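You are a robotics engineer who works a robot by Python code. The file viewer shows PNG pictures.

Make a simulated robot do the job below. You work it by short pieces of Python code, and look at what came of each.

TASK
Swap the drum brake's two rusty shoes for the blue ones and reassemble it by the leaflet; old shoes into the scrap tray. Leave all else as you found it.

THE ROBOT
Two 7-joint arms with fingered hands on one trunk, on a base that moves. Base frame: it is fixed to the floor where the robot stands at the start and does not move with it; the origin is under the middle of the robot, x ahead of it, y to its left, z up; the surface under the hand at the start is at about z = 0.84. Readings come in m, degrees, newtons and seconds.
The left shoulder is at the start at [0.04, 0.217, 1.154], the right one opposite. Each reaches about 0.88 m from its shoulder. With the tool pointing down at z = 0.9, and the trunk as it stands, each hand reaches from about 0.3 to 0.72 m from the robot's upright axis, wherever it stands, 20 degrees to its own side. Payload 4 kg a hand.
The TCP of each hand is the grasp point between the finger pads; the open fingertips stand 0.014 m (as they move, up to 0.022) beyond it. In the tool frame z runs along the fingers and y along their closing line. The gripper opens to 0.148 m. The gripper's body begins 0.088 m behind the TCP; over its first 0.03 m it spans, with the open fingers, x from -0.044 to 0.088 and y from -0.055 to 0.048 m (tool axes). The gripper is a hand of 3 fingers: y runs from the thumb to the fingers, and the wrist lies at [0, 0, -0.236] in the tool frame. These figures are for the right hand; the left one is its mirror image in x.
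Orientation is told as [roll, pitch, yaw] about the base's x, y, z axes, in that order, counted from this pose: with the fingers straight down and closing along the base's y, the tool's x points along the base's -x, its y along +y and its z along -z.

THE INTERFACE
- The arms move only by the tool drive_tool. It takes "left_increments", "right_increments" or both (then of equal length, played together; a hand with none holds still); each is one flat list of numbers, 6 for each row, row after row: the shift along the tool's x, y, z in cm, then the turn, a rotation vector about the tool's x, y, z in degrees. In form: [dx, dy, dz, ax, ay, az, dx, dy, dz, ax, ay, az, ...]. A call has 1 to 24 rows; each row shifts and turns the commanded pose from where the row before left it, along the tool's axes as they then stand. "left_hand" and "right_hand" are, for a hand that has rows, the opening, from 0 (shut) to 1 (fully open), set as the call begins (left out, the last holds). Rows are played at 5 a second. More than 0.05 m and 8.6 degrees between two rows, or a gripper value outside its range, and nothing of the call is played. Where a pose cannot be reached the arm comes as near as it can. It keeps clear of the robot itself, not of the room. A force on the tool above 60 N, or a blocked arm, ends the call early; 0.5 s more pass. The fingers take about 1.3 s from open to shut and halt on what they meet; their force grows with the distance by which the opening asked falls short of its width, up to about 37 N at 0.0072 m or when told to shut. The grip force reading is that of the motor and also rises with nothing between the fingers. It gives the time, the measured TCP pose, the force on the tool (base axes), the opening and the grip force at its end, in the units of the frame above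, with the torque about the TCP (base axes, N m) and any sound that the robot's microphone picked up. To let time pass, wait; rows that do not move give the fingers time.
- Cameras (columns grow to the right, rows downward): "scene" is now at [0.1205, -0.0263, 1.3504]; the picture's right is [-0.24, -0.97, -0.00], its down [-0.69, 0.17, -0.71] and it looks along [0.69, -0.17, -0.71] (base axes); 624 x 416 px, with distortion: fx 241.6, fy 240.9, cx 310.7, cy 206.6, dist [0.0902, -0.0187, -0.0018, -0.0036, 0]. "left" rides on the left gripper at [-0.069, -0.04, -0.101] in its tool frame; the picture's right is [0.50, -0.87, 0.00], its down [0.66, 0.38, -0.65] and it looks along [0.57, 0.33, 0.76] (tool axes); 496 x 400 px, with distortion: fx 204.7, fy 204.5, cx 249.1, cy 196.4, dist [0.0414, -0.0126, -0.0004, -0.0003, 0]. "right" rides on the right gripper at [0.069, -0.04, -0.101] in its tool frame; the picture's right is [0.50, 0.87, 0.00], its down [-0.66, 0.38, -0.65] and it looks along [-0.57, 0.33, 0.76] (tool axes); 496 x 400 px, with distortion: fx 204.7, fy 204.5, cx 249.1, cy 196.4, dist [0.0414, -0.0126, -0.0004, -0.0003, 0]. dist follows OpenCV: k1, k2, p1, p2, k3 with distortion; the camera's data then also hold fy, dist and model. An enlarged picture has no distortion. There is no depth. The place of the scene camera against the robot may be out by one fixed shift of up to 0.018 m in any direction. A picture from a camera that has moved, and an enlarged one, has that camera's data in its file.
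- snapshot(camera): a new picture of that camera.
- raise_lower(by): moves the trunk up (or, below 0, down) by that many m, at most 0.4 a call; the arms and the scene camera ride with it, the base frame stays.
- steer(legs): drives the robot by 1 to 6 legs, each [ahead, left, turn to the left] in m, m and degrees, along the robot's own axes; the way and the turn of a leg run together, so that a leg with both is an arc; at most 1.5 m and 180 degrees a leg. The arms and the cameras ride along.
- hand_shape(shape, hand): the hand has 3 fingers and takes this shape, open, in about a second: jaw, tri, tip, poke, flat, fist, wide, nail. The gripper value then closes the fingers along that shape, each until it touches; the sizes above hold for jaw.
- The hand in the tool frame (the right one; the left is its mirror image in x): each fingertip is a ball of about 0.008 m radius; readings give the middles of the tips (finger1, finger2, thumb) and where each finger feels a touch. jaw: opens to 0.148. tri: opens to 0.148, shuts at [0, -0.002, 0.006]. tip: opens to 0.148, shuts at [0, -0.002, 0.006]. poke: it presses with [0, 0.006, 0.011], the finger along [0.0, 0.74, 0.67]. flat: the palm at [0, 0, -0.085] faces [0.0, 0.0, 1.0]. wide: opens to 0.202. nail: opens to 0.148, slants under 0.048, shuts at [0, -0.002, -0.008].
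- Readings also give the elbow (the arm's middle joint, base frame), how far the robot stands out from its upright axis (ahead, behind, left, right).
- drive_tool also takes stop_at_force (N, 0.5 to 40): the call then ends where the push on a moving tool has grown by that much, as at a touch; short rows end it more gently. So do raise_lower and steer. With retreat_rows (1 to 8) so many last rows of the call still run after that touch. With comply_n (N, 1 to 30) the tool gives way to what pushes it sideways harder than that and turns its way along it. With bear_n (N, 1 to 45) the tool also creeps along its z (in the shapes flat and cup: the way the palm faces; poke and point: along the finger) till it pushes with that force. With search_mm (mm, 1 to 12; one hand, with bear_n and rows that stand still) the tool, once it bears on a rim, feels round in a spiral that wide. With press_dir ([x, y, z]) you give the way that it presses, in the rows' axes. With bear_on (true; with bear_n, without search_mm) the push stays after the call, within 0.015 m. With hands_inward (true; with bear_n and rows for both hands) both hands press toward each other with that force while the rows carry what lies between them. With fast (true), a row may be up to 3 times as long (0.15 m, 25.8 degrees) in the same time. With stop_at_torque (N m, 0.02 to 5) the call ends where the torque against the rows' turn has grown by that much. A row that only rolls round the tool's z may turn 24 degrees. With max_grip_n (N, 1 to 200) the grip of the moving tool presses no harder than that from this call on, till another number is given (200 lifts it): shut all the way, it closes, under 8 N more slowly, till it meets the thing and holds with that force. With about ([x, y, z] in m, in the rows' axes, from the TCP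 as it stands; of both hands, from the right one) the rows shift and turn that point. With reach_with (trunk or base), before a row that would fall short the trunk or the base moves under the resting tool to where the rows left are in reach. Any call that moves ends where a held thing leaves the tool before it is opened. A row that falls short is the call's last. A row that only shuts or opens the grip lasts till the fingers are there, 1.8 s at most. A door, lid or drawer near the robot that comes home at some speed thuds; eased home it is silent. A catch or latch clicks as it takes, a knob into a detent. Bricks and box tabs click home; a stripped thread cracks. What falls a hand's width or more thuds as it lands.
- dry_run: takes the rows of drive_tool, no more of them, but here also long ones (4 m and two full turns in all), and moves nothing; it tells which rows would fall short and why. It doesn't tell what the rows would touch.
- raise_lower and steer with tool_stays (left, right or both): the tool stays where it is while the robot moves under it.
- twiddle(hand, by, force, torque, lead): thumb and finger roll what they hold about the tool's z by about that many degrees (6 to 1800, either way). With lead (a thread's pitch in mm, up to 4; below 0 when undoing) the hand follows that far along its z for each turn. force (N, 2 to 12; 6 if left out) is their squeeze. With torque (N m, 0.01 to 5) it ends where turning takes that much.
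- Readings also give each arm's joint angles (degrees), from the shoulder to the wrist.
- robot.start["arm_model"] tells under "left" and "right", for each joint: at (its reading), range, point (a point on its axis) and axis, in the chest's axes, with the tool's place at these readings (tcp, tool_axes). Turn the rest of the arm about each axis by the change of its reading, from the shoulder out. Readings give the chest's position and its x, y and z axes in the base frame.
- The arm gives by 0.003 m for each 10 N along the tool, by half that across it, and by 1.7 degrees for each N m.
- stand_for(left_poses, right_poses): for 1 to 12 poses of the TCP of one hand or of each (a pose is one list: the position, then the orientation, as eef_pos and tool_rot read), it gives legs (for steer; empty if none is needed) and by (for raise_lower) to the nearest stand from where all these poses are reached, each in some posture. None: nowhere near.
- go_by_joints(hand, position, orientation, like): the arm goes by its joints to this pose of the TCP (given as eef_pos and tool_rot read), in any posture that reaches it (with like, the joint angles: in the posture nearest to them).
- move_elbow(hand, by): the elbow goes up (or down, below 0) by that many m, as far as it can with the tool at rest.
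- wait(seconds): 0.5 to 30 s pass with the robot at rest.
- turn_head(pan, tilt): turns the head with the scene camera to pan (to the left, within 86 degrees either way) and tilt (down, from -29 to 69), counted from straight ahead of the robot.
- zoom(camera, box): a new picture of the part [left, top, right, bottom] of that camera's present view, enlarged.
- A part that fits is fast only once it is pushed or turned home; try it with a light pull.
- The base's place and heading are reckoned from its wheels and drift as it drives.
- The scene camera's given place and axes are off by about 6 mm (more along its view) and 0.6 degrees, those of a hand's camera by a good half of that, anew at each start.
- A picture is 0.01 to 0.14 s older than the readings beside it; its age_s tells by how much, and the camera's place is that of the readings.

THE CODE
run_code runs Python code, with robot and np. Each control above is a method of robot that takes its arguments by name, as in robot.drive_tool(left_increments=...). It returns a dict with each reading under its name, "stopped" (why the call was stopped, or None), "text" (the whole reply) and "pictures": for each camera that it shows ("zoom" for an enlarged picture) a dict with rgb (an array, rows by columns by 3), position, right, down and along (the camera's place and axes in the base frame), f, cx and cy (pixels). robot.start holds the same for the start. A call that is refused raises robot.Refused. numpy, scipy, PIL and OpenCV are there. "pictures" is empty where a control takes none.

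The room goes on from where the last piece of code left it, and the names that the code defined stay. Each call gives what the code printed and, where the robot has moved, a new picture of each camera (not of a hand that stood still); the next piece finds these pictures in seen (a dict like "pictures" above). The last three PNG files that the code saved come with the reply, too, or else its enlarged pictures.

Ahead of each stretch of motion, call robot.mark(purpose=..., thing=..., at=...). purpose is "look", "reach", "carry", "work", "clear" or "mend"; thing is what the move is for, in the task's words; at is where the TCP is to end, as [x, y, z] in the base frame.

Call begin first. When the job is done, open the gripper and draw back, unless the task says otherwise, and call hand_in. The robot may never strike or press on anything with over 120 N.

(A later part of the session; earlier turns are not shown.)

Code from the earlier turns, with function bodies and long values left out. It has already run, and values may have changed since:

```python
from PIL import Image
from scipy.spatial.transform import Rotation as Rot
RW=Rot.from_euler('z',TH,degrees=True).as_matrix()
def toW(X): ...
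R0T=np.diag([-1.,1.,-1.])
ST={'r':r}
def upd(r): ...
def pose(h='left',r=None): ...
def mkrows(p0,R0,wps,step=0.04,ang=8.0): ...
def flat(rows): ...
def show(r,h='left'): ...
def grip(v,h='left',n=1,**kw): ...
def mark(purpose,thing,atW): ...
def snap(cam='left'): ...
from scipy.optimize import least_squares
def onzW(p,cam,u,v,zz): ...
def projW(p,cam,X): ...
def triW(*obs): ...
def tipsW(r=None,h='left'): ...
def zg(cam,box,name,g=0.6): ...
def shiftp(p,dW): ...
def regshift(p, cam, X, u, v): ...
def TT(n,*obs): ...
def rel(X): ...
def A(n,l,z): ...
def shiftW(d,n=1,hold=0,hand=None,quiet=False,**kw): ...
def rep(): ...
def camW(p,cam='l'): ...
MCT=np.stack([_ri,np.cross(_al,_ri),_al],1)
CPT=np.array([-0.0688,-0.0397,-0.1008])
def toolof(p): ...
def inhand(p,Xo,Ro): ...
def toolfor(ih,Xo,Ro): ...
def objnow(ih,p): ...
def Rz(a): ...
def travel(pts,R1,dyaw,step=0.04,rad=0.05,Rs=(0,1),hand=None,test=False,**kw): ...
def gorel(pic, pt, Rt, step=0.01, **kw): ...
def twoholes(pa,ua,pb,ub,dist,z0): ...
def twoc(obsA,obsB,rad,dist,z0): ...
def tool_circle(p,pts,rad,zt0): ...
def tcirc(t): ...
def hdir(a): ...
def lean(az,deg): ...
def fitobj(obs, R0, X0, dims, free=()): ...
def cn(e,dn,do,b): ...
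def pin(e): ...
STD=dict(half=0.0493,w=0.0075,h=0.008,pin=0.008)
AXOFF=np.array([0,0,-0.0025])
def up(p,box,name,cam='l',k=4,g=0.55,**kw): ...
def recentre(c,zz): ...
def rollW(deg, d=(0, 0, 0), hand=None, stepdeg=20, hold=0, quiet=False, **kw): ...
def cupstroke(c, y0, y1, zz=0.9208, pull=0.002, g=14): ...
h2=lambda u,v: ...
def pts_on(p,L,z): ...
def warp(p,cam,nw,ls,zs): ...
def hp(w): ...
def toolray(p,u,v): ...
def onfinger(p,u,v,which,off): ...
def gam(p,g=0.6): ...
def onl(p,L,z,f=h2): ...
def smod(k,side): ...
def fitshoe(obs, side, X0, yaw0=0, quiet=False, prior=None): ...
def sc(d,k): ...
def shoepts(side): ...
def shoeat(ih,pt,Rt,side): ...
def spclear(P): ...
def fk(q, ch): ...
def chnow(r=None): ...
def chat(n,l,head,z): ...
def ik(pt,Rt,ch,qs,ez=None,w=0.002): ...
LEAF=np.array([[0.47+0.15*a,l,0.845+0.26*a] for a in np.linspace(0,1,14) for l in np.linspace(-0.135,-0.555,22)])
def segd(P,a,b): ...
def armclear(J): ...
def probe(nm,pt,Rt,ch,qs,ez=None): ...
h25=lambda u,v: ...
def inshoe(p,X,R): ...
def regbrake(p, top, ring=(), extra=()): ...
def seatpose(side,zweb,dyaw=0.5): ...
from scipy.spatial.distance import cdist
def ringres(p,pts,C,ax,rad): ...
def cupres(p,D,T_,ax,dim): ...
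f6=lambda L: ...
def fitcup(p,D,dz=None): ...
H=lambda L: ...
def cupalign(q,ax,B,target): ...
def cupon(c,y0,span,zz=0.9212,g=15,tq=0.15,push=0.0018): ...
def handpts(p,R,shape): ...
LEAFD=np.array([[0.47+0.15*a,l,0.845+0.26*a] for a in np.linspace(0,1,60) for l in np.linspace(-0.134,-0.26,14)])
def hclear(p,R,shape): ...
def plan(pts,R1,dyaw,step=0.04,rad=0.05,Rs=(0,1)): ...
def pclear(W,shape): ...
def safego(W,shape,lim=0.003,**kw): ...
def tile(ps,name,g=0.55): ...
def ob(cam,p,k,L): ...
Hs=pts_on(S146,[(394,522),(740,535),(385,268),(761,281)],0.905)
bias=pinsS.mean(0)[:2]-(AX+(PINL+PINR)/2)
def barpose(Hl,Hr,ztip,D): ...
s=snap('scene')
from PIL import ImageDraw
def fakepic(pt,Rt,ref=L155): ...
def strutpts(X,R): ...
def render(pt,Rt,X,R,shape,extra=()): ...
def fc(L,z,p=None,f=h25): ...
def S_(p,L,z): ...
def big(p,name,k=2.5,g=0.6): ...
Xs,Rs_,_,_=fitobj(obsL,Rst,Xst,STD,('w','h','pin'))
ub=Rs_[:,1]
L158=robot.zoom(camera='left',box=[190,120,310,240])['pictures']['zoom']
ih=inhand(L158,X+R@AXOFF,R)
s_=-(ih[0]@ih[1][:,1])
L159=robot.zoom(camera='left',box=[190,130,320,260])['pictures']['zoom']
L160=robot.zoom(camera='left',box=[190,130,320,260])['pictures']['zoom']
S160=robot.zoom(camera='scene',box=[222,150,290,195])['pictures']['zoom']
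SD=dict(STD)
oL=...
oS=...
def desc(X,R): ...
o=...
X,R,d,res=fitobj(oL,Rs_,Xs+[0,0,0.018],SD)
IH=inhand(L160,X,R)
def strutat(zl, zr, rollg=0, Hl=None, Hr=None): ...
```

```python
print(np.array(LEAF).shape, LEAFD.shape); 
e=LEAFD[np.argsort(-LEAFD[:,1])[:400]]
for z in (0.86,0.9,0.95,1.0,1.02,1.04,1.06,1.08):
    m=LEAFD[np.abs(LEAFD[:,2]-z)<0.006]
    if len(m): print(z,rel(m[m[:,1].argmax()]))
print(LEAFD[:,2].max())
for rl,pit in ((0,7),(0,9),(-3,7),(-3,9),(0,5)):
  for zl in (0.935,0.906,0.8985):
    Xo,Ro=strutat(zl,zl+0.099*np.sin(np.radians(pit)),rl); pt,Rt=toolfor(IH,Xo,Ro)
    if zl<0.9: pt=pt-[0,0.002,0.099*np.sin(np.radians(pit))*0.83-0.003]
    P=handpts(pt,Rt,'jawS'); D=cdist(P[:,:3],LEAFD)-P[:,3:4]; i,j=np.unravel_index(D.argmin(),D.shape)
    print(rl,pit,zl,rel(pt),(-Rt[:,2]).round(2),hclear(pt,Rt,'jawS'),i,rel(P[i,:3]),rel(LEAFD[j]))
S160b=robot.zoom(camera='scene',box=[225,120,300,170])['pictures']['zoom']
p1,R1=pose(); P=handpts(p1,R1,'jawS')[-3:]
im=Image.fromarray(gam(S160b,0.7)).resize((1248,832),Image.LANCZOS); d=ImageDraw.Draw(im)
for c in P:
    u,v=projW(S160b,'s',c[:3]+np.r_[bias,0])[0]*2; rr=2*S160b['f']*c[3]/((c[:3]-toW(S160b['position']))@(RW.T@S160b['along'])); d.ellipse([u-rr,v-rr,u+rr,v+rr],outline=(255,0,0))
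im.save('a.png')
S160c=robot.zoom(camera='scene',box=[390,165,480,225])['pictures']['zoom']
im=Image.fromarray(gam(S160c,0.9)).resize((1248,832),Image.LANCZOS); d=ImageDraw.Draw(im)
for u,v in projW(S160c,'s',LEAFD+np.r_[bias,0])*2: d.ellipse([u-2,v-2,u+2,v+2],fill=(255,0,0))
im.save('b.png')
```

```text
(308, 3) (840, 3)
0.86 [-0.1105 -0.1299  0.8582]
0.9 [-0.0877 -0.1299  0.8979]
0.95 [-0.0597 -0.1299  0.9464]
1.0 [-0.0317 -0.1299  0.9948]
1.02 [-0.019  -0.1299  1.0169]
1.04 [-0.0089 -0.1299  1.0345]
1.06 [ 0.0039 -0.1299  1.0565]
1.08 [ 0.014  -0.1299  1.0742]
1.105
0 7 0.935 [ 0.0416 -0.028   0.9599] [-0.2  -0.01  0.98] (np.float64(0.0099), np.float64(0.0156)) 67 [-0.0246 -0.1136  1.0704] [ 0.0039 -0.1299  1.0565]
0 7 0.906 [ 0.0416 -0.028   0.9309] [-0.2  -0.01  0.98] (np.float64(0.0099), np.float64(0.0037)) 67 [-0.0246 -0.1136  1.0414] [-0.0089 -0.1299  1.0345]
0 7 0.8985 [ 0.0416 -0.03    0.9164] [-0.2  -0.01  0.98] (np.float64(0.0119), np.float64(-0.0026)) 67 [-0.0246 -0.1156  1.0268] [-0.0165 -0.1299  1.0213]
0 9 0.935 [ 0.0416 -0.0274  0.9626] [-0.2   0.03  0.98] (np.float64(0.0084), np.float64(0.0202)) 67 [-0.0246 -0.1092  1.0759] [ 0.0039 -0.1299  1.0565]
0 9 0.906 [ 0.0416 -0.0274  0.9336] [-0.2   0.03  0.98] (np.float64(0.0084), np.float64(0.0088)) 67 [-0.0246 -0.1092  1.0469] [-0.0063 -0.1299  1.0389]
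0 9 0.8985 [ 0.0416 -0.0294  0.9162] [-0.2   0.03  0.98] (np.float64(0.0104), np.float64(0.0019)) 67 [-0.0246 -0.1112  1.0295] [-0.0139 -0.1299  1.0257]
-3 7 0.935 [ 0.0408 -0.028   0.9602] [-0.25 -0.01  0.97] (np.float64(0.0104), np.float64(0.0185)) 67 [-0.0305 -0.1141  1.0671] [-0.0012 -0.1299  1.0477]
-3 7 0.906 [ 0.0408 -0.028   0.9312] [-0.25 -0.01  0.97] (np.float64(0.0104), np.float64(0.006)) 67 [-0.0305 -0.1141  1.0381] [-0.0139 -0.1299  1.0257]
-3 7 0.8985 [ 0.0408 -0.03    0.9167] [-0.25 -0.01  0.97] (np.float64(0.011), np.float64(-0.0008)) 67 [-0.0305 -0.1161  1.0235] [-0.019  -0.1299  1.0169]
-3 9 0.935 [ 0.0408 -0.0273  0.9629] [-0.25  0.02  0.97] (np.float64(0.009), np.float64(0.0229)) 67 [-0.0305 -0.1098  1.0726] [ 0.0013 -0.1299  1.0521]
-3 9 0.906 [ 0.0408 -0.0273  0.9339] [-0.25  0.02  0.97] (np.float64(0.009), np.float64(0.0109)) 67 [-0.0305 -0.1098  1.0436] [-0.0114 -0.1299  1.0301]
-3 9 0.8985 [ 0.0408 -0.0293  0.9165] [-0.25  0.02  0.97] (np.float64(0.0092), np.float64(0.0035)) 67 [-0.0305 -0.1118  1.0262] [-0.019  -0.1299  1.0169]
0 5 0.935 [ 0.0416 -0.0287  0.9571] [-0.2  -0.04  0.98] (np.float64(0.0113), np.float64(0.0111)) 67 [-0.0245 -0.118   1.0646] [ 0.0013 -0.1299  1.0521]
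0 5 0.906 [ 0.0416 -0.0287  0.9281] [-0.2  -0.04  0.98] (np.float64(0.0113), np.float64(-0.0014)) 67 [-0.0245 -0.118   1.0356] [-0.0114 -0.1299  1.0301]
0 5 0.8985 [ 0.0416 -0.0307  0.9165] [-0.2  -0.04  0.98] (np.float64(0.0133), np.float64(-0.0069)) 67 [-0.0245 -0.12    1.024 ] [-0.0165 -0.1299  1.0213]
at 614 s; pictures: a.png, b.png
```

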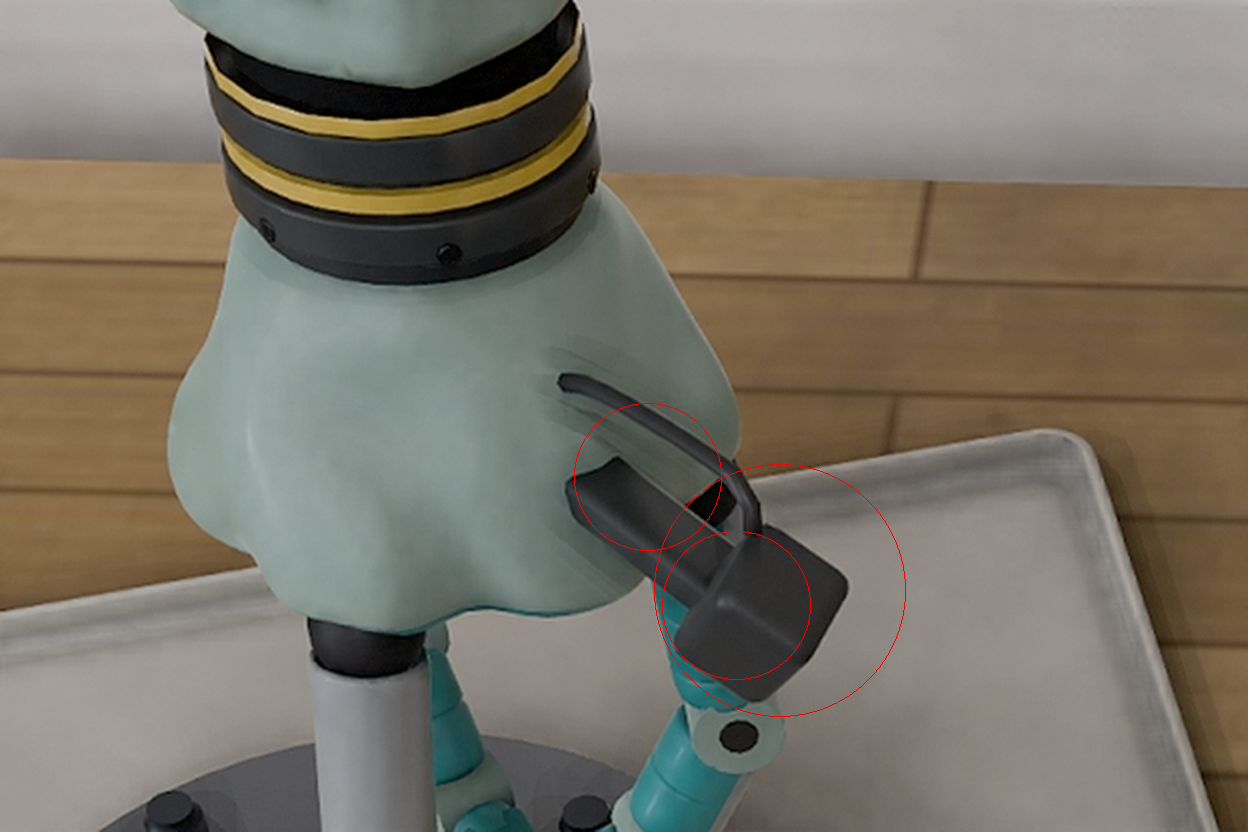

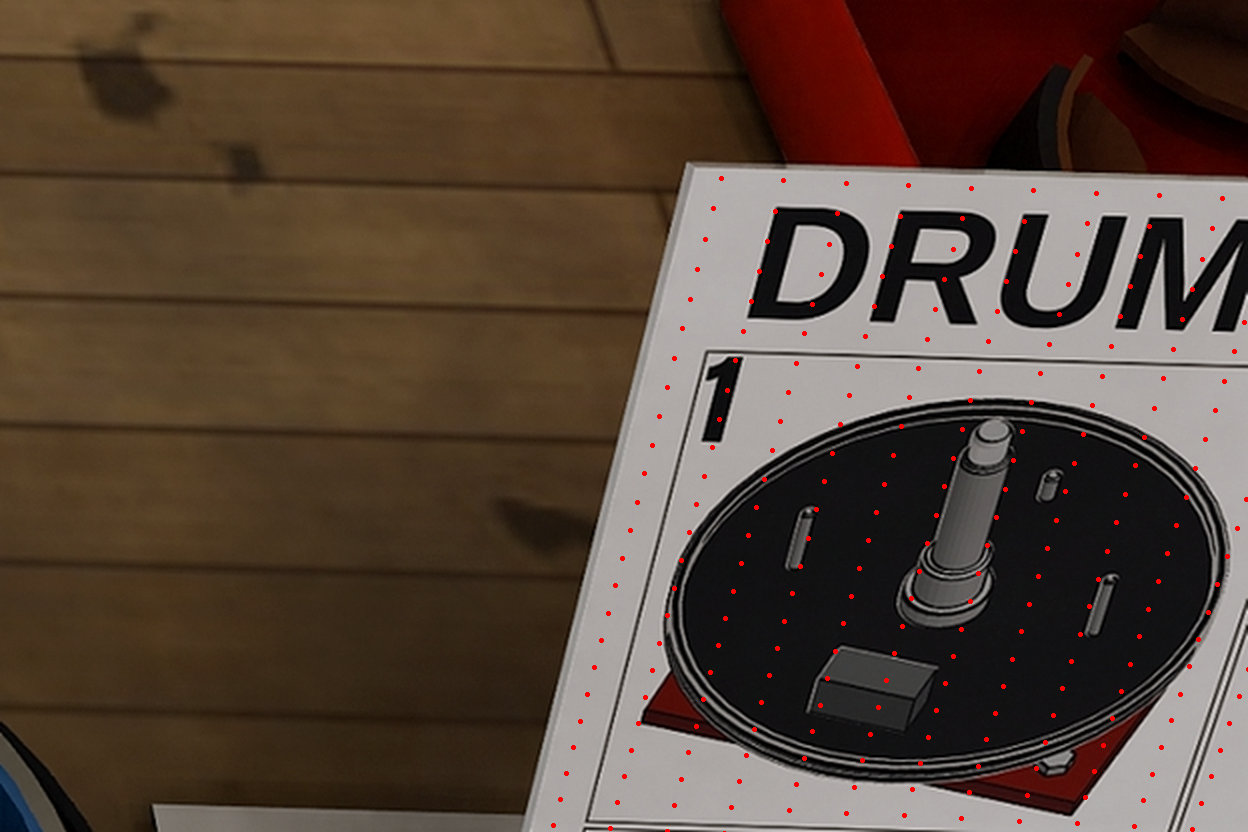

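```python
Sn=snap('scene')
S160d=robot.zoom(camera='scene',box=[390,235,480,295])['pictures']['zoom']; big(S160d,'a.png',2,0.9)
im=Image.fromarray(s['rgb'][165:295,345:415]).resize((560,1040),Image.LANCZOS); im.save('b.png')
```

```text
at 614 s; pictures: a.png, b.png
```

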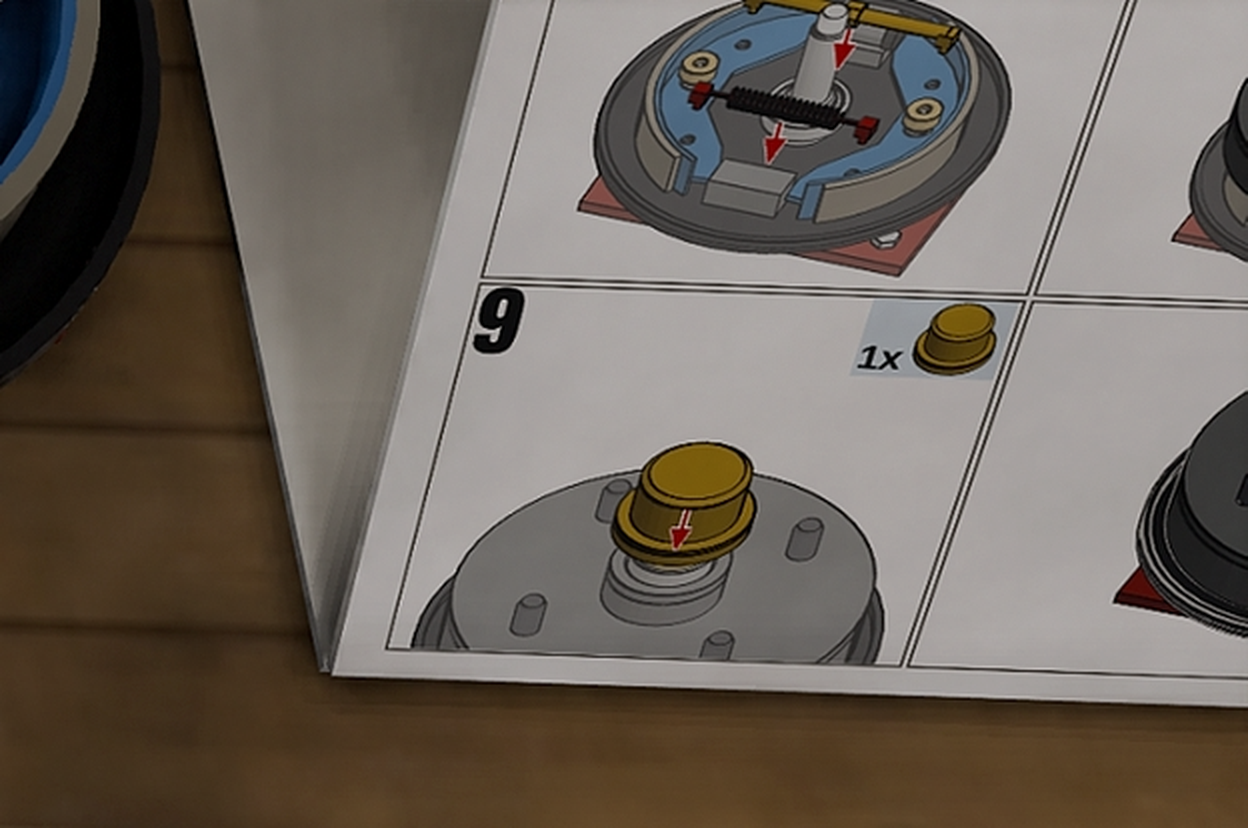

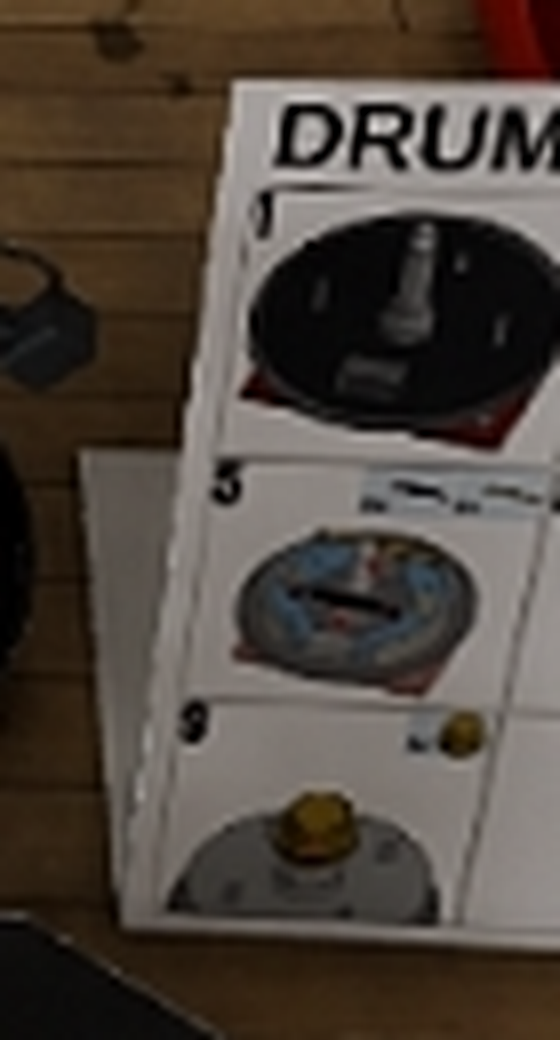

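```python
f8=lambda u,v:(345+(u+0.5)/8-0.5,165+(v+0.5)/8-0.5)
b3=np.r_[bias,0]
Tl,e1=triW(('s',s,*f8(233,81)),('s',S160c,*h2(689,163))); Bl,e2=triW(('s',s,*f8(122,929)),('s',S160d,*h2(332,674)))
print(rel(Tl-b3),e1,rel(Bl-b3),e2, rel(onzW(S160d,'s',*h2(332,674),0.841)-b3), rel(onzW(S160c,'s',*h2(154,805),0.843)-b3))
# camera box corners from the scene picture, assuming the box is aligned with the lens
p1,R1=pose(); Mc=R1@MCT
def boxpts(x): return [CPT+MCT@np.array([a*x[0],b*x[1],-x[2]-c*x[3]]) for a in(-1,1) for b in(-1,1) for c in (0,1)]
im=Image.fromarray(gam(S160b,0.6)).resize((1248,832),Image.LANCZOS); d=ImageDraw.Draw(im)
BX=[0.011,0.011,0.002,0.016]
for c in boxpts(BX):
    u,v=projW(S160b,'s',p1+R1@c+b3)[0]*2; d.ellipse([u-3,v-3,u+3,v+3],fill=(255,0,0))
im.crop((500,300,1000,800)).resize((1000,1000)).save('a.png')
```

```text
[ 0.0343 -0.1252  1.1055] [0.1 0.1] [-0.1171 -0.1265  0.8489] [0.1 0.1] [-0.1142 -0.1297  0.841 ] [ 0.0753 -0.1236  0.843 ]
at 614 s; pictures: a.png
```

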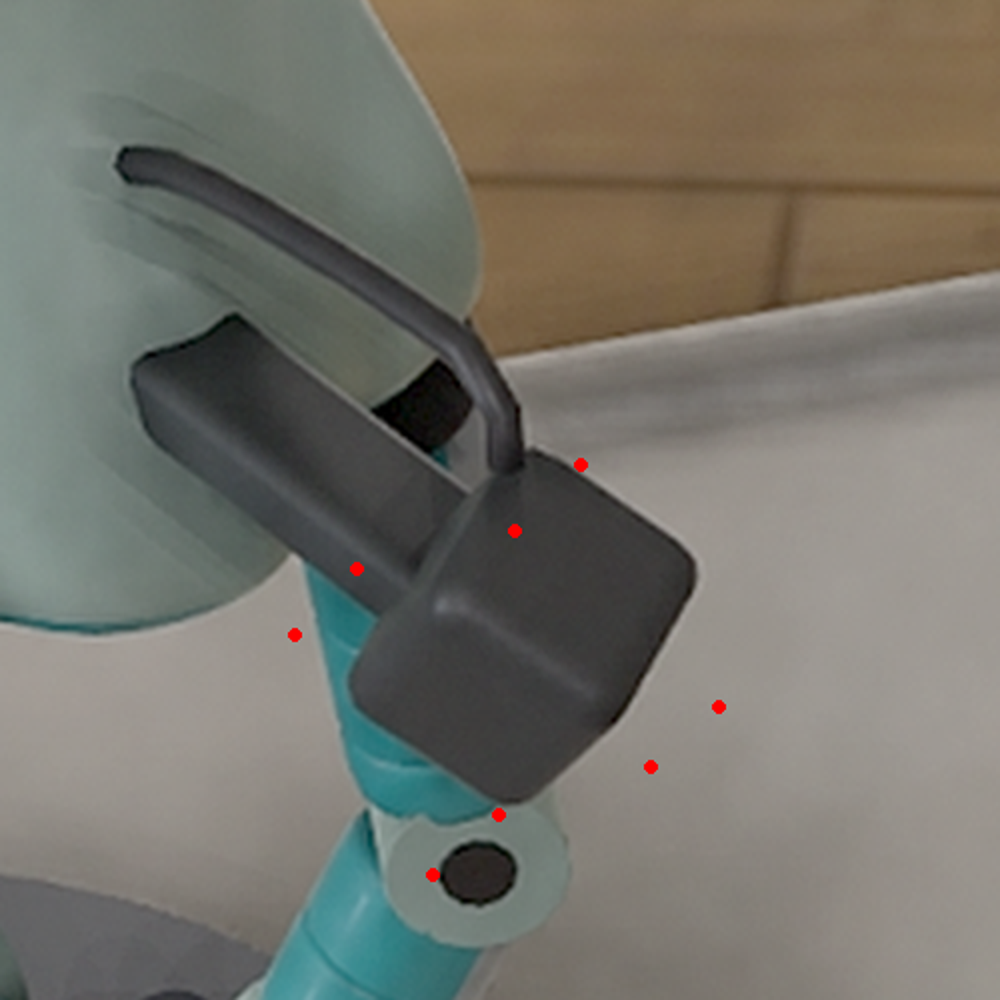

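```python
Tl3=Tl-b3; Bl3=Bl-b3
LEAFD=np.array([Bl3+(Tl3-Bl3)*t+[0,-w,0] for t in np.linspace(0,1,100) for w in (0,0.005,0.01,0.02,0.035,0.05,0.07,0.1)])
CAMB=np.array([CPT+MCT@np.array([a*0.010,b*0.010,-0.004-c*0.02]) for a in(-1,0,1) for b in(-1,0,1) for c in (0,0.5,1)])
_hp0=handpts
def handpts(p,R,shape):
    P=_hp0(p,R,shape)[:-2]
    return np.vstack([P,np.c_[np.array(p)+CAMB@R.T,np.full(len(CAMB),0.001)]])
for rl,pit in ((0,7),(0,9),(0,10),(0,11),(-3,10)):
  for zl in (0.908,0.8985):
    Xo,Ro=strutat(zl,zl+0.099*np.sin(np.radians(pit)),rl); pt,Rt=toolfor(IH,Xo,Ro)
    if zl<0.9: pt=pt-[0,0.002,0.099*np.sin(np.radians(pit))*0.83-0.004]
    print(rl,pit,zl,rel(pt),(-Rt[:,2]).round(2),hclear(pt,Rt,'jawS'))
pit=10; Xo,Ro=strutat(0.913,0.913+0.099*np.sin(np.radians(pit)),0); PT,RT=toolfor(IH,Xo,Ro); print(rel(PT))
p,R=pose()
W=plan([p+[-0.005,-0.005,0.045],np.array([0.67,0.08,1.005]),np.r_[PT[0]+0.008,PT[1],0.995],PT+[0,0,0.02],PT],RT,17,step=0.035,rad=0.03,Rs=(0.05,0.75))
print(pclear(W,'jawS'))
def objclear(W,ih):
    out=[]
    for w in W:
        X=w[0]+w[1]@ih[0]; R=w[1]@ih[1]; P=np.array([q for q,_ in strutpts(X,R)]); out.append((rel(w[0]).round(3).tolist(),round(spclear(P),3),P[:,2].min().round(3)))
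    return out
for o in objclear(W,IH): print(o)
rows=mkrows(p,R,W[1::2]+[W[-1]],10,170); print(robot.dry_run(left_increments=flat(rows))['text'][:300])
```

```text
0 7 0.908 [ 0.0416 -0.028   0.9329] [-0.2  -0.01  0.98] (np.float64(0.0099), np.float64(0.0057))
0 7 0.8985 [ 0.0416 -0.03    0.9174] [-0.2  -0.01  0.98] (np.float64(0.0119), np.float64(0.0008))
0 9 0.908 [ 0.0416 -0.0274  0.9356] [-0.2   0.03  0.98] (np.float64(0.0084), np.float64(0.0104))
0 9 0.8985 [ 0.0416 -0.0294  0.9172] [-0.2   0.03  0.98] (np.float64(0.0104), np.float64(0.003))
0 10 0.908 [ 0.0416 -0.027   0.9369] [-0.2   0.04  0.98] (np.float64(0.0077), np.float64(0.0128))
0 10 0.8985 [ 0.0416 -0.029   0.9171] [-0.2   0.04  0.98] (np.float64(0.0094), np.float64(0.0049))
0 11 0.908 [ 0.0416 -0.0267  0.9382] [-0.2   0.06  0.98] (np.float64(0.0068), np.float64(0.0152))
0 11 0.8985 [ 0.0416 -0.0287  0.9171] [-0.2   0.06  0.98] (np.float64(0.008), np.float64(0.0072))
-3 10 0.908 [ 0.0408 -0.027   0.9372] [-0.25  0.04  0.97] (np.float64(0.0083), np.float64(0.0139))
-3 10 0.8985 [ 0.0408 -0.029   0.9175] [-0.25  0.04  0.97] (np.float64(0.0092), np.float64(0.0067))
[ 0.0416 -0.027   0.9419]
(array([0.0071, 0.014 ]), array([13, 14]), 15)
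([0.176, 0.329, 0.95], np.float64(0.343), np.float64(0.929))
([0.168, 0.313, 0.976], np.float64(0.325), np.float64(0.954))
([0.157, 0.283, 0.982], np.float64(0.293), np.float64(0.959))
([0.145, 0.252, 0.986], np.float64(0.261), np.float64(0.962))
([0.134, 0.222, 0.989], np.float64(0.229), np.float64(0.965))
([0.122, 0.191, 0.993], np.float64(0.197), np.float64(0.968))
([0.111, 0.16, 0.996], np.float64(0.165), np.float64(0.971))
([0.099, 0.13, 1.0], np.float64(0.134), np.float64(0.973))
([0.088, 0.099, 1.003], np.float64(0.104), np.float64(0.976))
([0.077, 0.068, 1.003], np.float64(0.076), np.float64(0.976))
([0.068, 0.037, 1.001], np.float64(0.055), np.float64(0.973))
([0.059, 0.005, 0.998], np.float64(0.044), np.float64(0.97))
([0.049, -0.024, 0.988], np.float64(0.033), np.float64(0.96))
([0.042, -0.027, 0.957], np.float64(0.026), np.float64(0.929))
([0.042, -0.027, 0.942], np.float64(0.025), np.float64(0.914))
every row is in reach
left fingertips at the last pose, as now bent (base frame): [[0.571, -0.282, 0.939], [0.574, -0.272, 0.937], [0.556, -0.271, 0.933]]
at 614 s; pictures: scene
```

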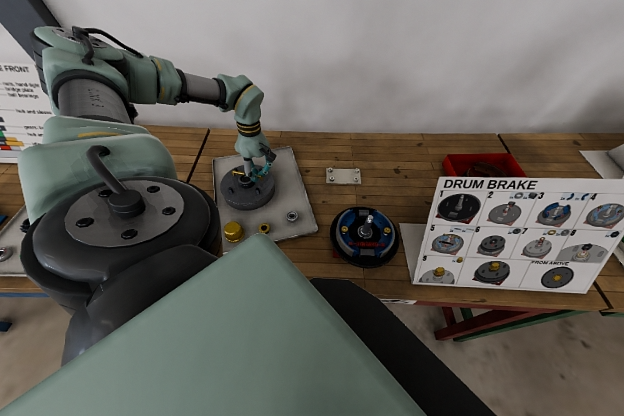

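```python
W=plan([p+[-0.005,-0.005,0.045],np.array([0.67,0.08,1.005]),np.r_[PT[0]+0.006,PT[1],0.995],PT+[0,0,0.02],PT+[0,0,0.010]],RT,17,step=0.028,rad=0.025,Rs=(0.05,0.75))
mark('carry','strut',A(0.0416,-0.029,0.917))
r=safego(W,'jawS',0.004,hold=1); rep()
L161=robot.zoom(camera='left',box=[180,105,330,255])['pictures']['zoom']; big(L161,'a.png',2.5); S161=robot.zoom(camera='scene',box=[320,195,410,255])['pictures']['zoom']; big(S161,'b.png',2,0.7)
```

```text
clear (array([0.0077, 0.0173]), array([16, 17]), 18)
left t 619.1 W [ 0.6316 -0.0325  0.9505] rpy [ 11.1  -2.8 -87.2] F [-1.   0.1 -0.2] M [-0.02  0.01 -0.02] w 0.0107 g 16.0 stop None
    {'left_touch': [None, None, [-0.0004, -0.0083, 0.0027]], "left joints allow a turn about the tool's z of": [110.0, -280.0], 'stops so far': '1, the hardest at 61 N'}
tips [[0.0476, -0.0343, 0.949], [0.0482, -0.0233, 0.9476], [0.0303, -0.0297, 0.9427]] touch [[0.0359, -0.0294, 0.9463]]
at 619 s; pictures: scene, left, a.png, b.png
```

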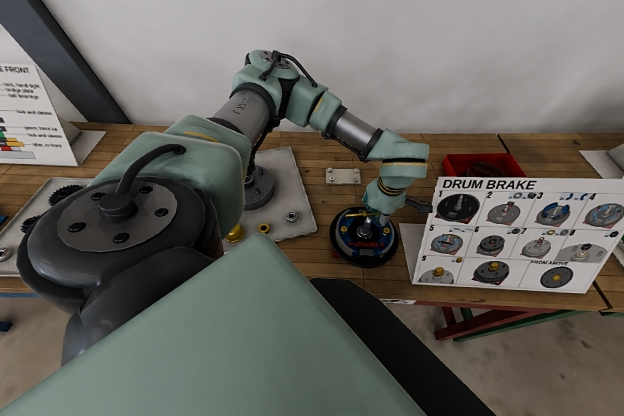

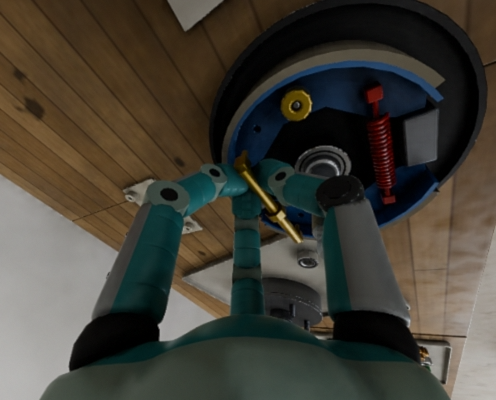

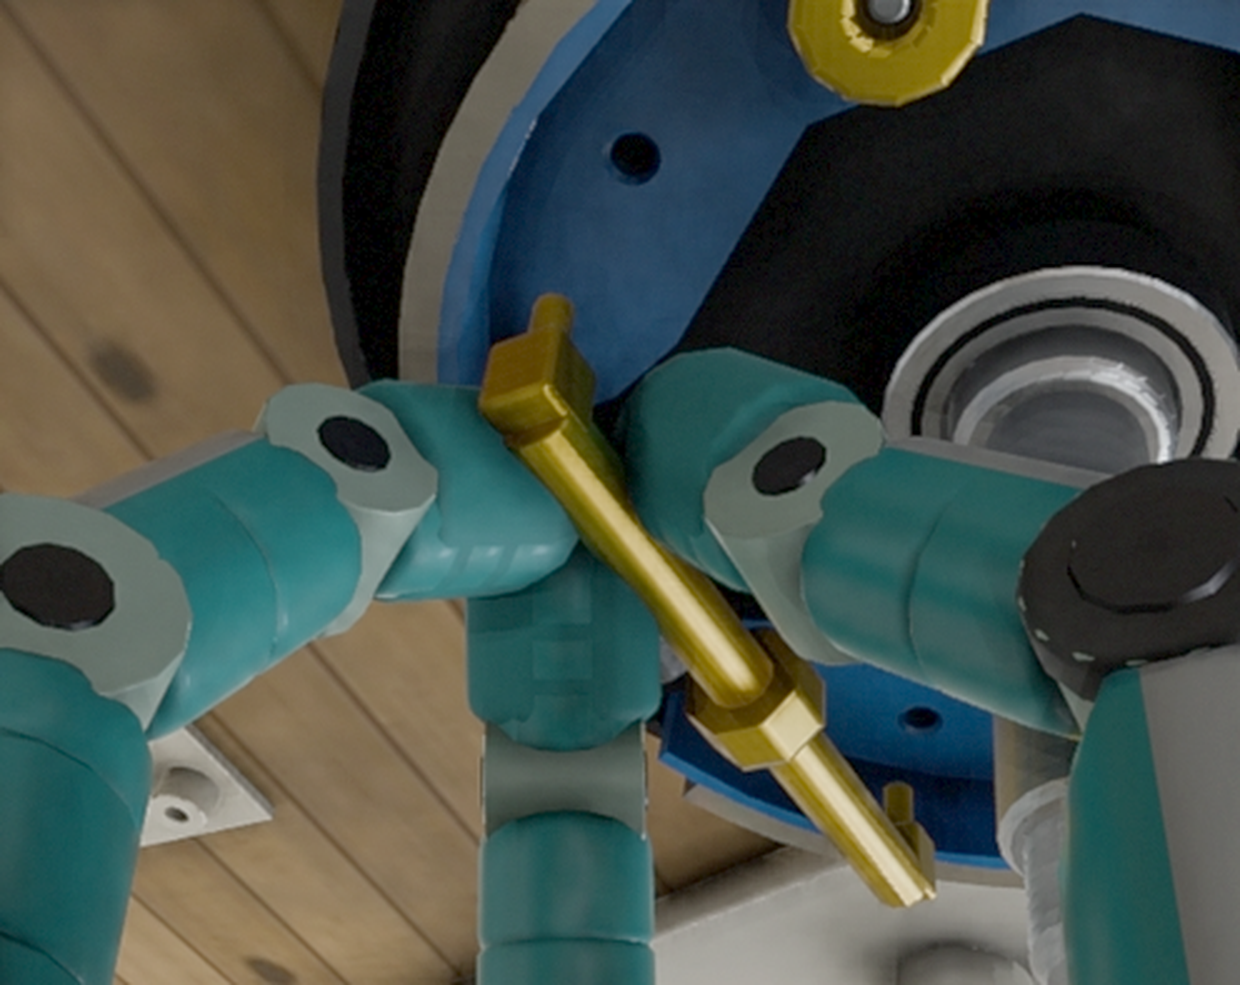

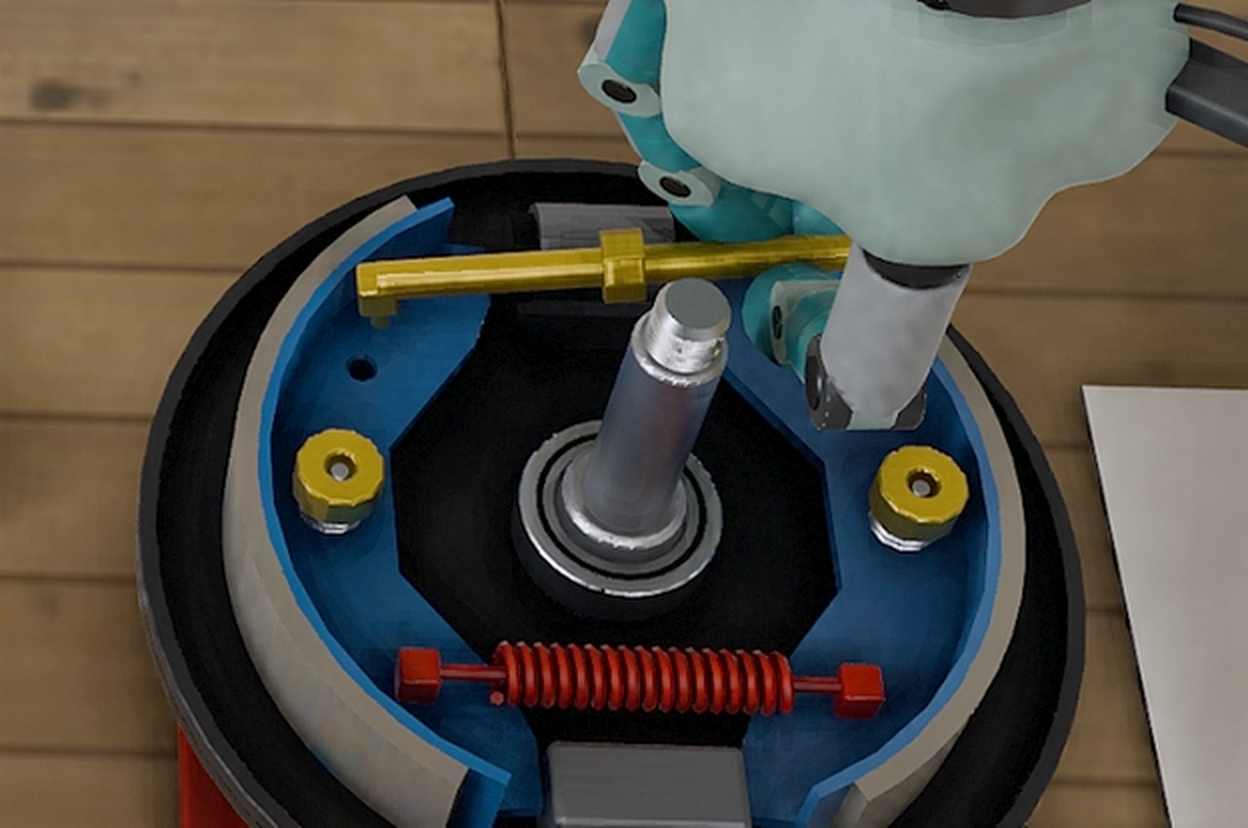

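```python
def regholes(p,ul,ur,zw=300):
    def f(x):
        q=shiftp(p,x); return list((onzW(q,'l',*ul,0.905)-Hs[2])[:2]*700)+list((onzW(q,'l',*ur,0.905)-Hs[3])[:2]*1500)+[x[2]*zw]
    s_=least_squares(f,np.zeros(3),x_scale=0.001); print('reg',(s_.x*1000).round(1),s_.fun.round(1)); return shiftp(p,s_.x)
def tipsof(X,R): return X+R@np.array(pin(1)(SD)),X+R@np.array(pin(-1)(SD))
def report(X,R):
    a,b=tipsof(X,R); print(desc(X,R),'| left tip-hole mm',((a-Hs[2])*1000).round(1),'right',((b-Hs[3])*1000).round(1))
qa=regholes(L161,h25(920,717),h25(634,158))
qs_=shiftp(S161,regshift(S161,'s',Hs[2],*h2(361,369))); print(regshift(S161,'s',Hs[2],*h2(361,369)))
oL=ob('l',qa,2.5,[(cn(-1,1,1,0),478,405),(cn(-1,-1,1,0),548,383),(cn(-1,-1,1,1),561,325),(cn(-1,1,1,1),492,346),(cn(-1,-1,-1,1),597,380),(pin(-1),553,307),(pin(1),899,791),(cn(1,-1,1,0),936,893),(cn(1,-1,1,1),935,852),(cn(1,-1,-1,1),916,822)])
oS=ob('s',qs_,2,[(pin(1),381,321),(cn(1,-1,1,1),360,316),(cn(1,-1,-1,1),397,314),(cn(1,1,1,0),356,265),(lambda d:[0,0,-0.0025],623,265)])
X0,R0_=objnow(IH,qa); report(X0,R0_)
for o in (oL,oL+oS*3):
    X,R,d,res=fitobj(o,R0_,X0,SD); report(X,R); print(res[:30])
print(inhand(qa,X,R)[0],IH[0])
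```

```text
reg [-1.  -1.   0.4] [-0.5 -0.1  0.2  0.   0.1]
[ 0.001  -0.0008  0.0007]
az 90.6 pitch -9.6 roll 0.2 | left tip-hole mm [ 1.4 -3.4 18.8] right [ 1.1 -2.  35.4]
az 91.3 pitch -9.9 roll 0.7 | left tip-hole mm [ 1.5 -2.4 16.2] right [ 2.5 -0.9 33.3]
[ 0.3  0.5 -0.2  0.2 -0.5 -0.5  0.2  0.2 -0.1 -0.8  0.4  0.3  0.   0.1  0.   1.  -0.3 -1.2  0.2  0.1]
az 91.3 pitch -9.8 roll 0.8 | left tip-hole mm [ 1.6 -2.2 16.1] right [ 2.6 -0.7 32.9]
[ 0.3  0.4 -0.3  0.2 -0.6 -0.4  0.2  0.2 -0.1 -0.8  0.5  0.4 -0.1  0.2 -0.2  1.1 -0.4 -1.1  0.   0.2 -0.1  0.1  0.1  0.1 -0.   0.1  0.1  0.1  0.1
  0.5]
[ 0.0333 -0.0054  0.0047] [ 0.032 -0.006  0.002]
at 619 s; pictures: none, as the robot has not moved
```

```python
IH2=inhand(qa,X,R)
Xo,Ro=strutat(0.9075,0.9075+0.099*np.sin(np.radians(9.8)),0.5)
Xo=Xo+(np.r_[Hs[2][:2],0.9075]+[0,0.0004,0]-tipsof(Xo,Ro)[0]); report(Xo,Ro)
pt,Rt=toolfor(IH2,Xo,Ro); print(pt-toolof(qa)[0],hclear(pt,Rt,'jawS'))
r=gorel(qa,pt,Rt,step=0.005,hold=1,stop_at_force=2.5)
L162=robot.zoom(camera='left',box=[200,115,330,245])['pictures']['zoom']; big(L162,'a.png',2.5); S162=robot.zoom(camera='scene',box=[330,200,390,240])['pictures']['zoom']; big(S162,'b.png',2,0.7)
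S162b=zg('scene',[385,175,460,225],'c.png',0.8)
```

```text
az 90.8 pitch -9.7 roll 0.5 | left tip-hole mm [0.  0.4 2.5] right [-0.   1.8 19.1]
[-0.0025  0.0024 -0.0138] (np.float64(0.0078), np.float64(0.0138))
left t 620.2 W [ 0.6281 -0.0296  0.9369] rpy [ 11.5  -2.7 -87.6] F [ 0.   0.  -0.4] M [0.01 0.02 0.02] w 0.0107 g 16.0 stop None
    {'left_touch': [None, None, [-0.0002, -0.009, 0.0035]], "left joints allow a turn about the tool's z of": [110.0, -270.0], 'stops so far': '1, the hardest at 61 N'}
at 620 s; pictures: scene, left, a.png, b.png, c.png
```

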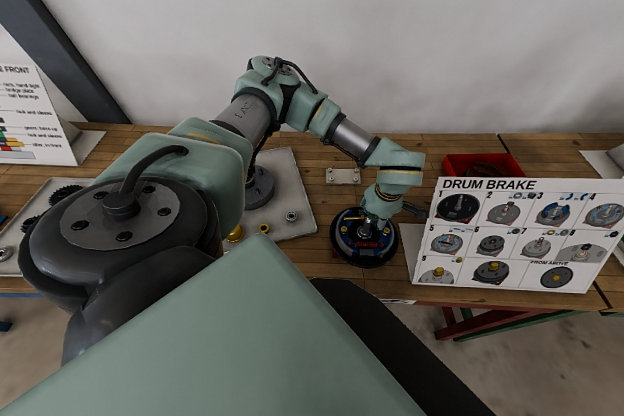

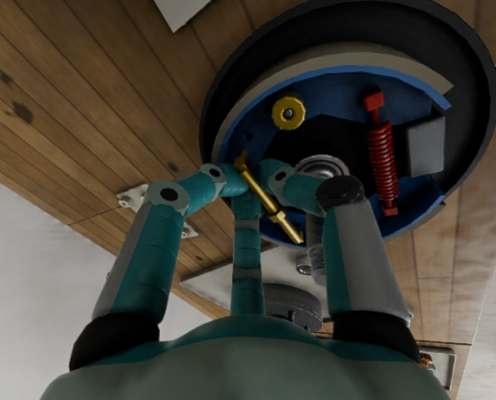

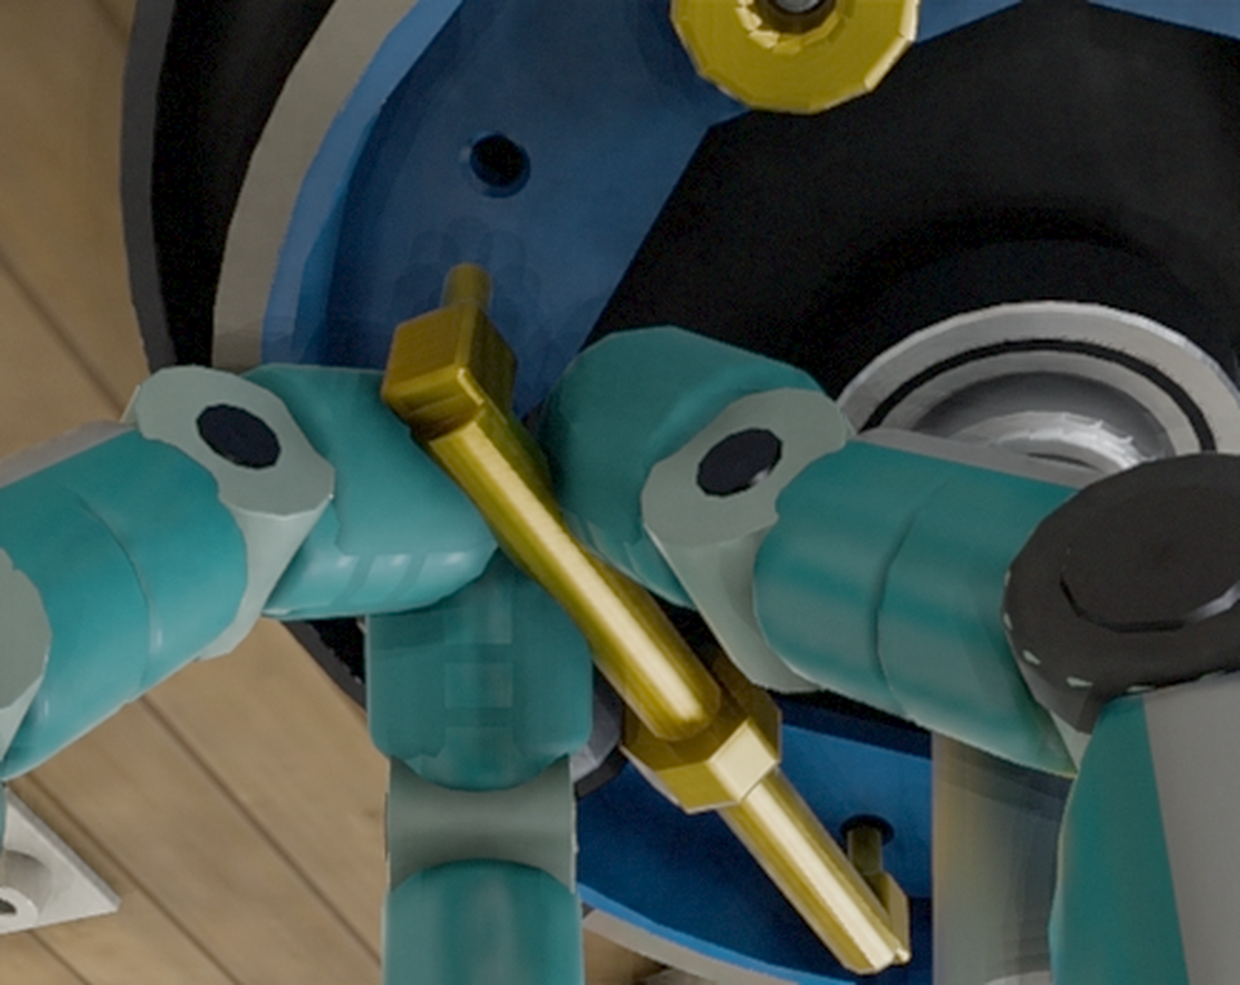

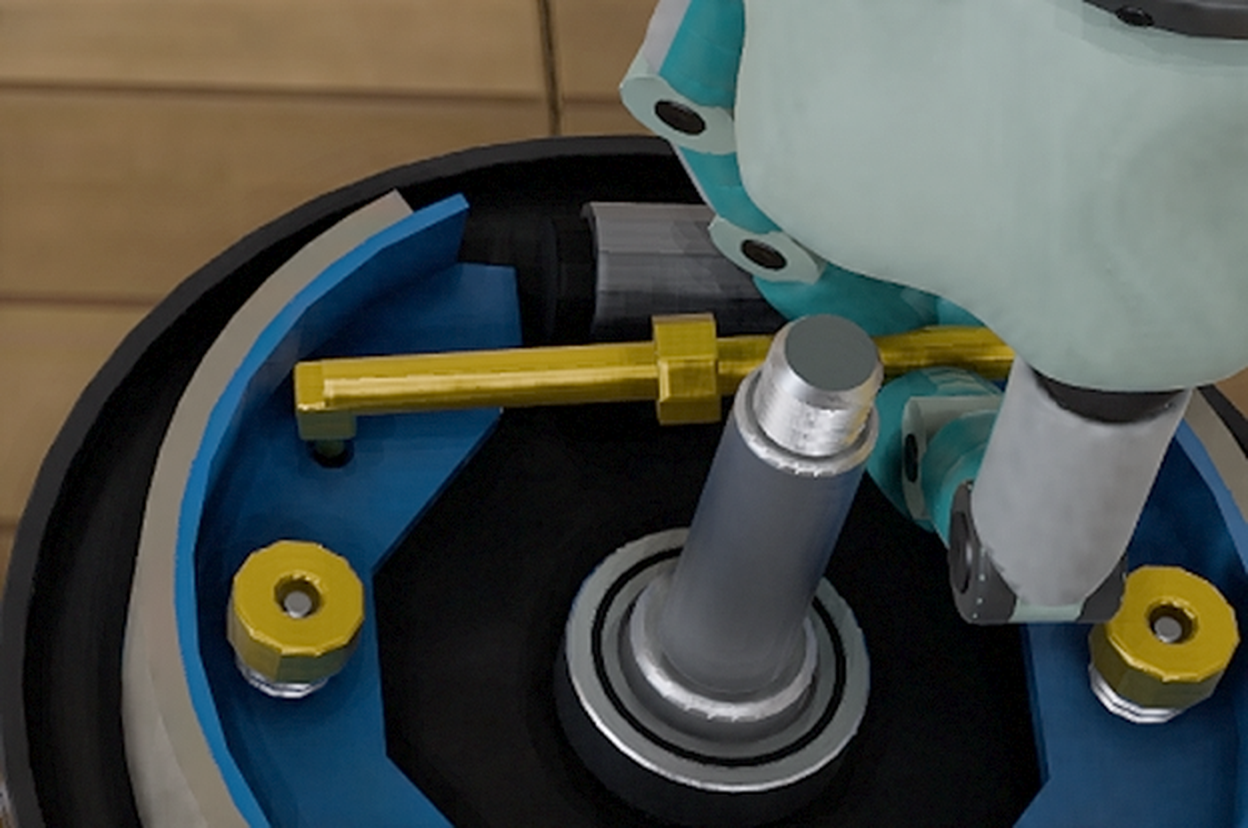

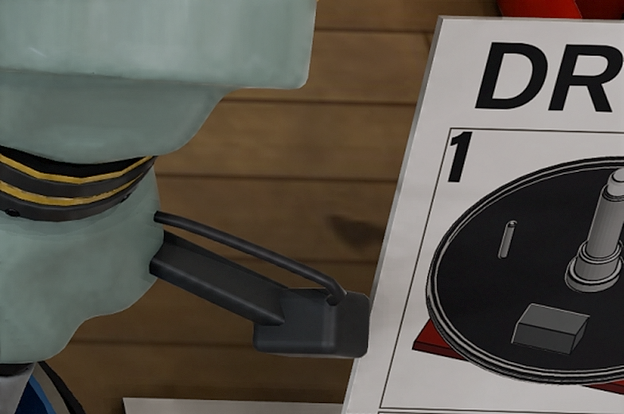

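```python
qa=regholes(L162,h25(867,830),h25(498,164))
qs_=shiftp(S162,regshift(S162,'s',Hs[2],*h2(331,450)))
oL=ob('l',qa,2.5,[(cn(-1,1,1,0),381,393),(cn(-1,-1,1,0),462,368),(cn(-1,-1,1,1),476,302),(cn(-1,1,1,1),397,326),(cn(-1,-1,-1,1),518,364),(pin(-1),467,279),(pin(1),865,833),(cn(1,-1,1,0),911,958),(cn(1,-1,1,1),909,908),(cn(1,-1,-1,1),887,872)])
oS=ob('s',qs_,2,[(pin(1),332,443),(cn(1,-1,1,1),300,440),(cn(1,-1,-1,1),356,438),(cn(1,1,1,0),293,364),(lambda d:[0,0,-0.0025],687,369)])
X0,R0_=objnow(IH2,qa); X,R,d,res=fitobj(oL+oS*3,R0_,X0,SD); report(X,R); print(res[:30])
p0,R0=toolof(qa); Gp=X+R@np.array([0,-0.0333,-0.0025]); print('grip',rel(Gp),'TCP',rel(p0))
a_,b_=tipsof(X,R)
d1=np.array([Hs[2][0]-a_[0],Hs[2][1]-a_[1]-0.0008,0.8995-a_[2]]); print(d1)
# second stage: bar pivots in the grip, hand leans 2 deg more to the left about the grip point
Rl=Rot.from_rotvec(np.radians(lean(90,2.0))).as_matrix()
G2=Gp+d1+[0,-0.0012,-0.011]; p2=G2+Rl@(p0-Gp); R2=Rl@R0
print(rel(p2),hclear(p2,R2,'jawS'),hclear(p2+[0,-0.001,-0.005],R2,'jawS'))
rows=mkrows(p0,R0,[(p0+d1,R0,0.003),(p2,R2,0.003)],0.003,8)+[[0]*6]
r=upd(robot.drive_tool(left_increments=flat(rows),stop_at_force=4)); show(r); rep()
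L163=robot.zoom(camera='left',box=[200,115,330,245])['pictures']['zoom']; big(L163,'a.png',2.5); S163=robot.zoom(camera='scene',box=[330,200,390,240])['pictures']['zoom']; big(S163,'b.png',2,0.7)
S163b=zg('scene',[385,175,460,225],'c.png',0.8)
```

```text
reg [-0.6  0.5  0.6] [-0.3 -0.1  0.2  0.   0.2]
az 90.7 pitch -10.0 roll -0.1 | left tip-hole mm [-0.2  0.2  1.1] right [-0.3  1.8 18.4]
[ 0.2  0.7 -0.3  0.3 -0.5 -0.7  0.1  0.1 -0.1 -0.8  0.5  0.6  0.1  1.1 -0.5  0.8 -0.8 -1.3 -0.2  0.6 -0.2  0.4  0.2  0.2 -0.2  0.1  0.3  0.3  0.1
  0.7]
grip [ 0.0346 -0.0278  0.9335] TCP [ 0.0403 -0.027   0.9368]
[ 0.0002 -0.001  -0.0066]
[ 0.0404 -0.0291  0.9192] (np.float64(0.0078), np.float64(0.0108)) (np.float64(0.007), np.float64(0.0085))
left t 622.1 W [ 0.6285 -0.0322  0.9218] rpy [ 11.1  -4.8 -87.6] F [-0.7 -1.8  2.7] M [0.   0.   0.01] w 0.0106 g 16.1 stop None
    {'left_touch': [None, None, [-0.0002, -0.0084, 0.0041]], "left joints allow a turn about the tool's z of": [120.0, -270.0], 'stops so far': '1, the hardest at 61 N'}
tips [[0.0446, -0.0353, 0.9197], [0.045, -0.0244, 0.9181], [0.0272, -0.0295, 0.9141]] touch [[0.0329, -0.0291, 0.9162]]
at 622 s; pictures: scene, left, a.png, b.png, c.png
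```

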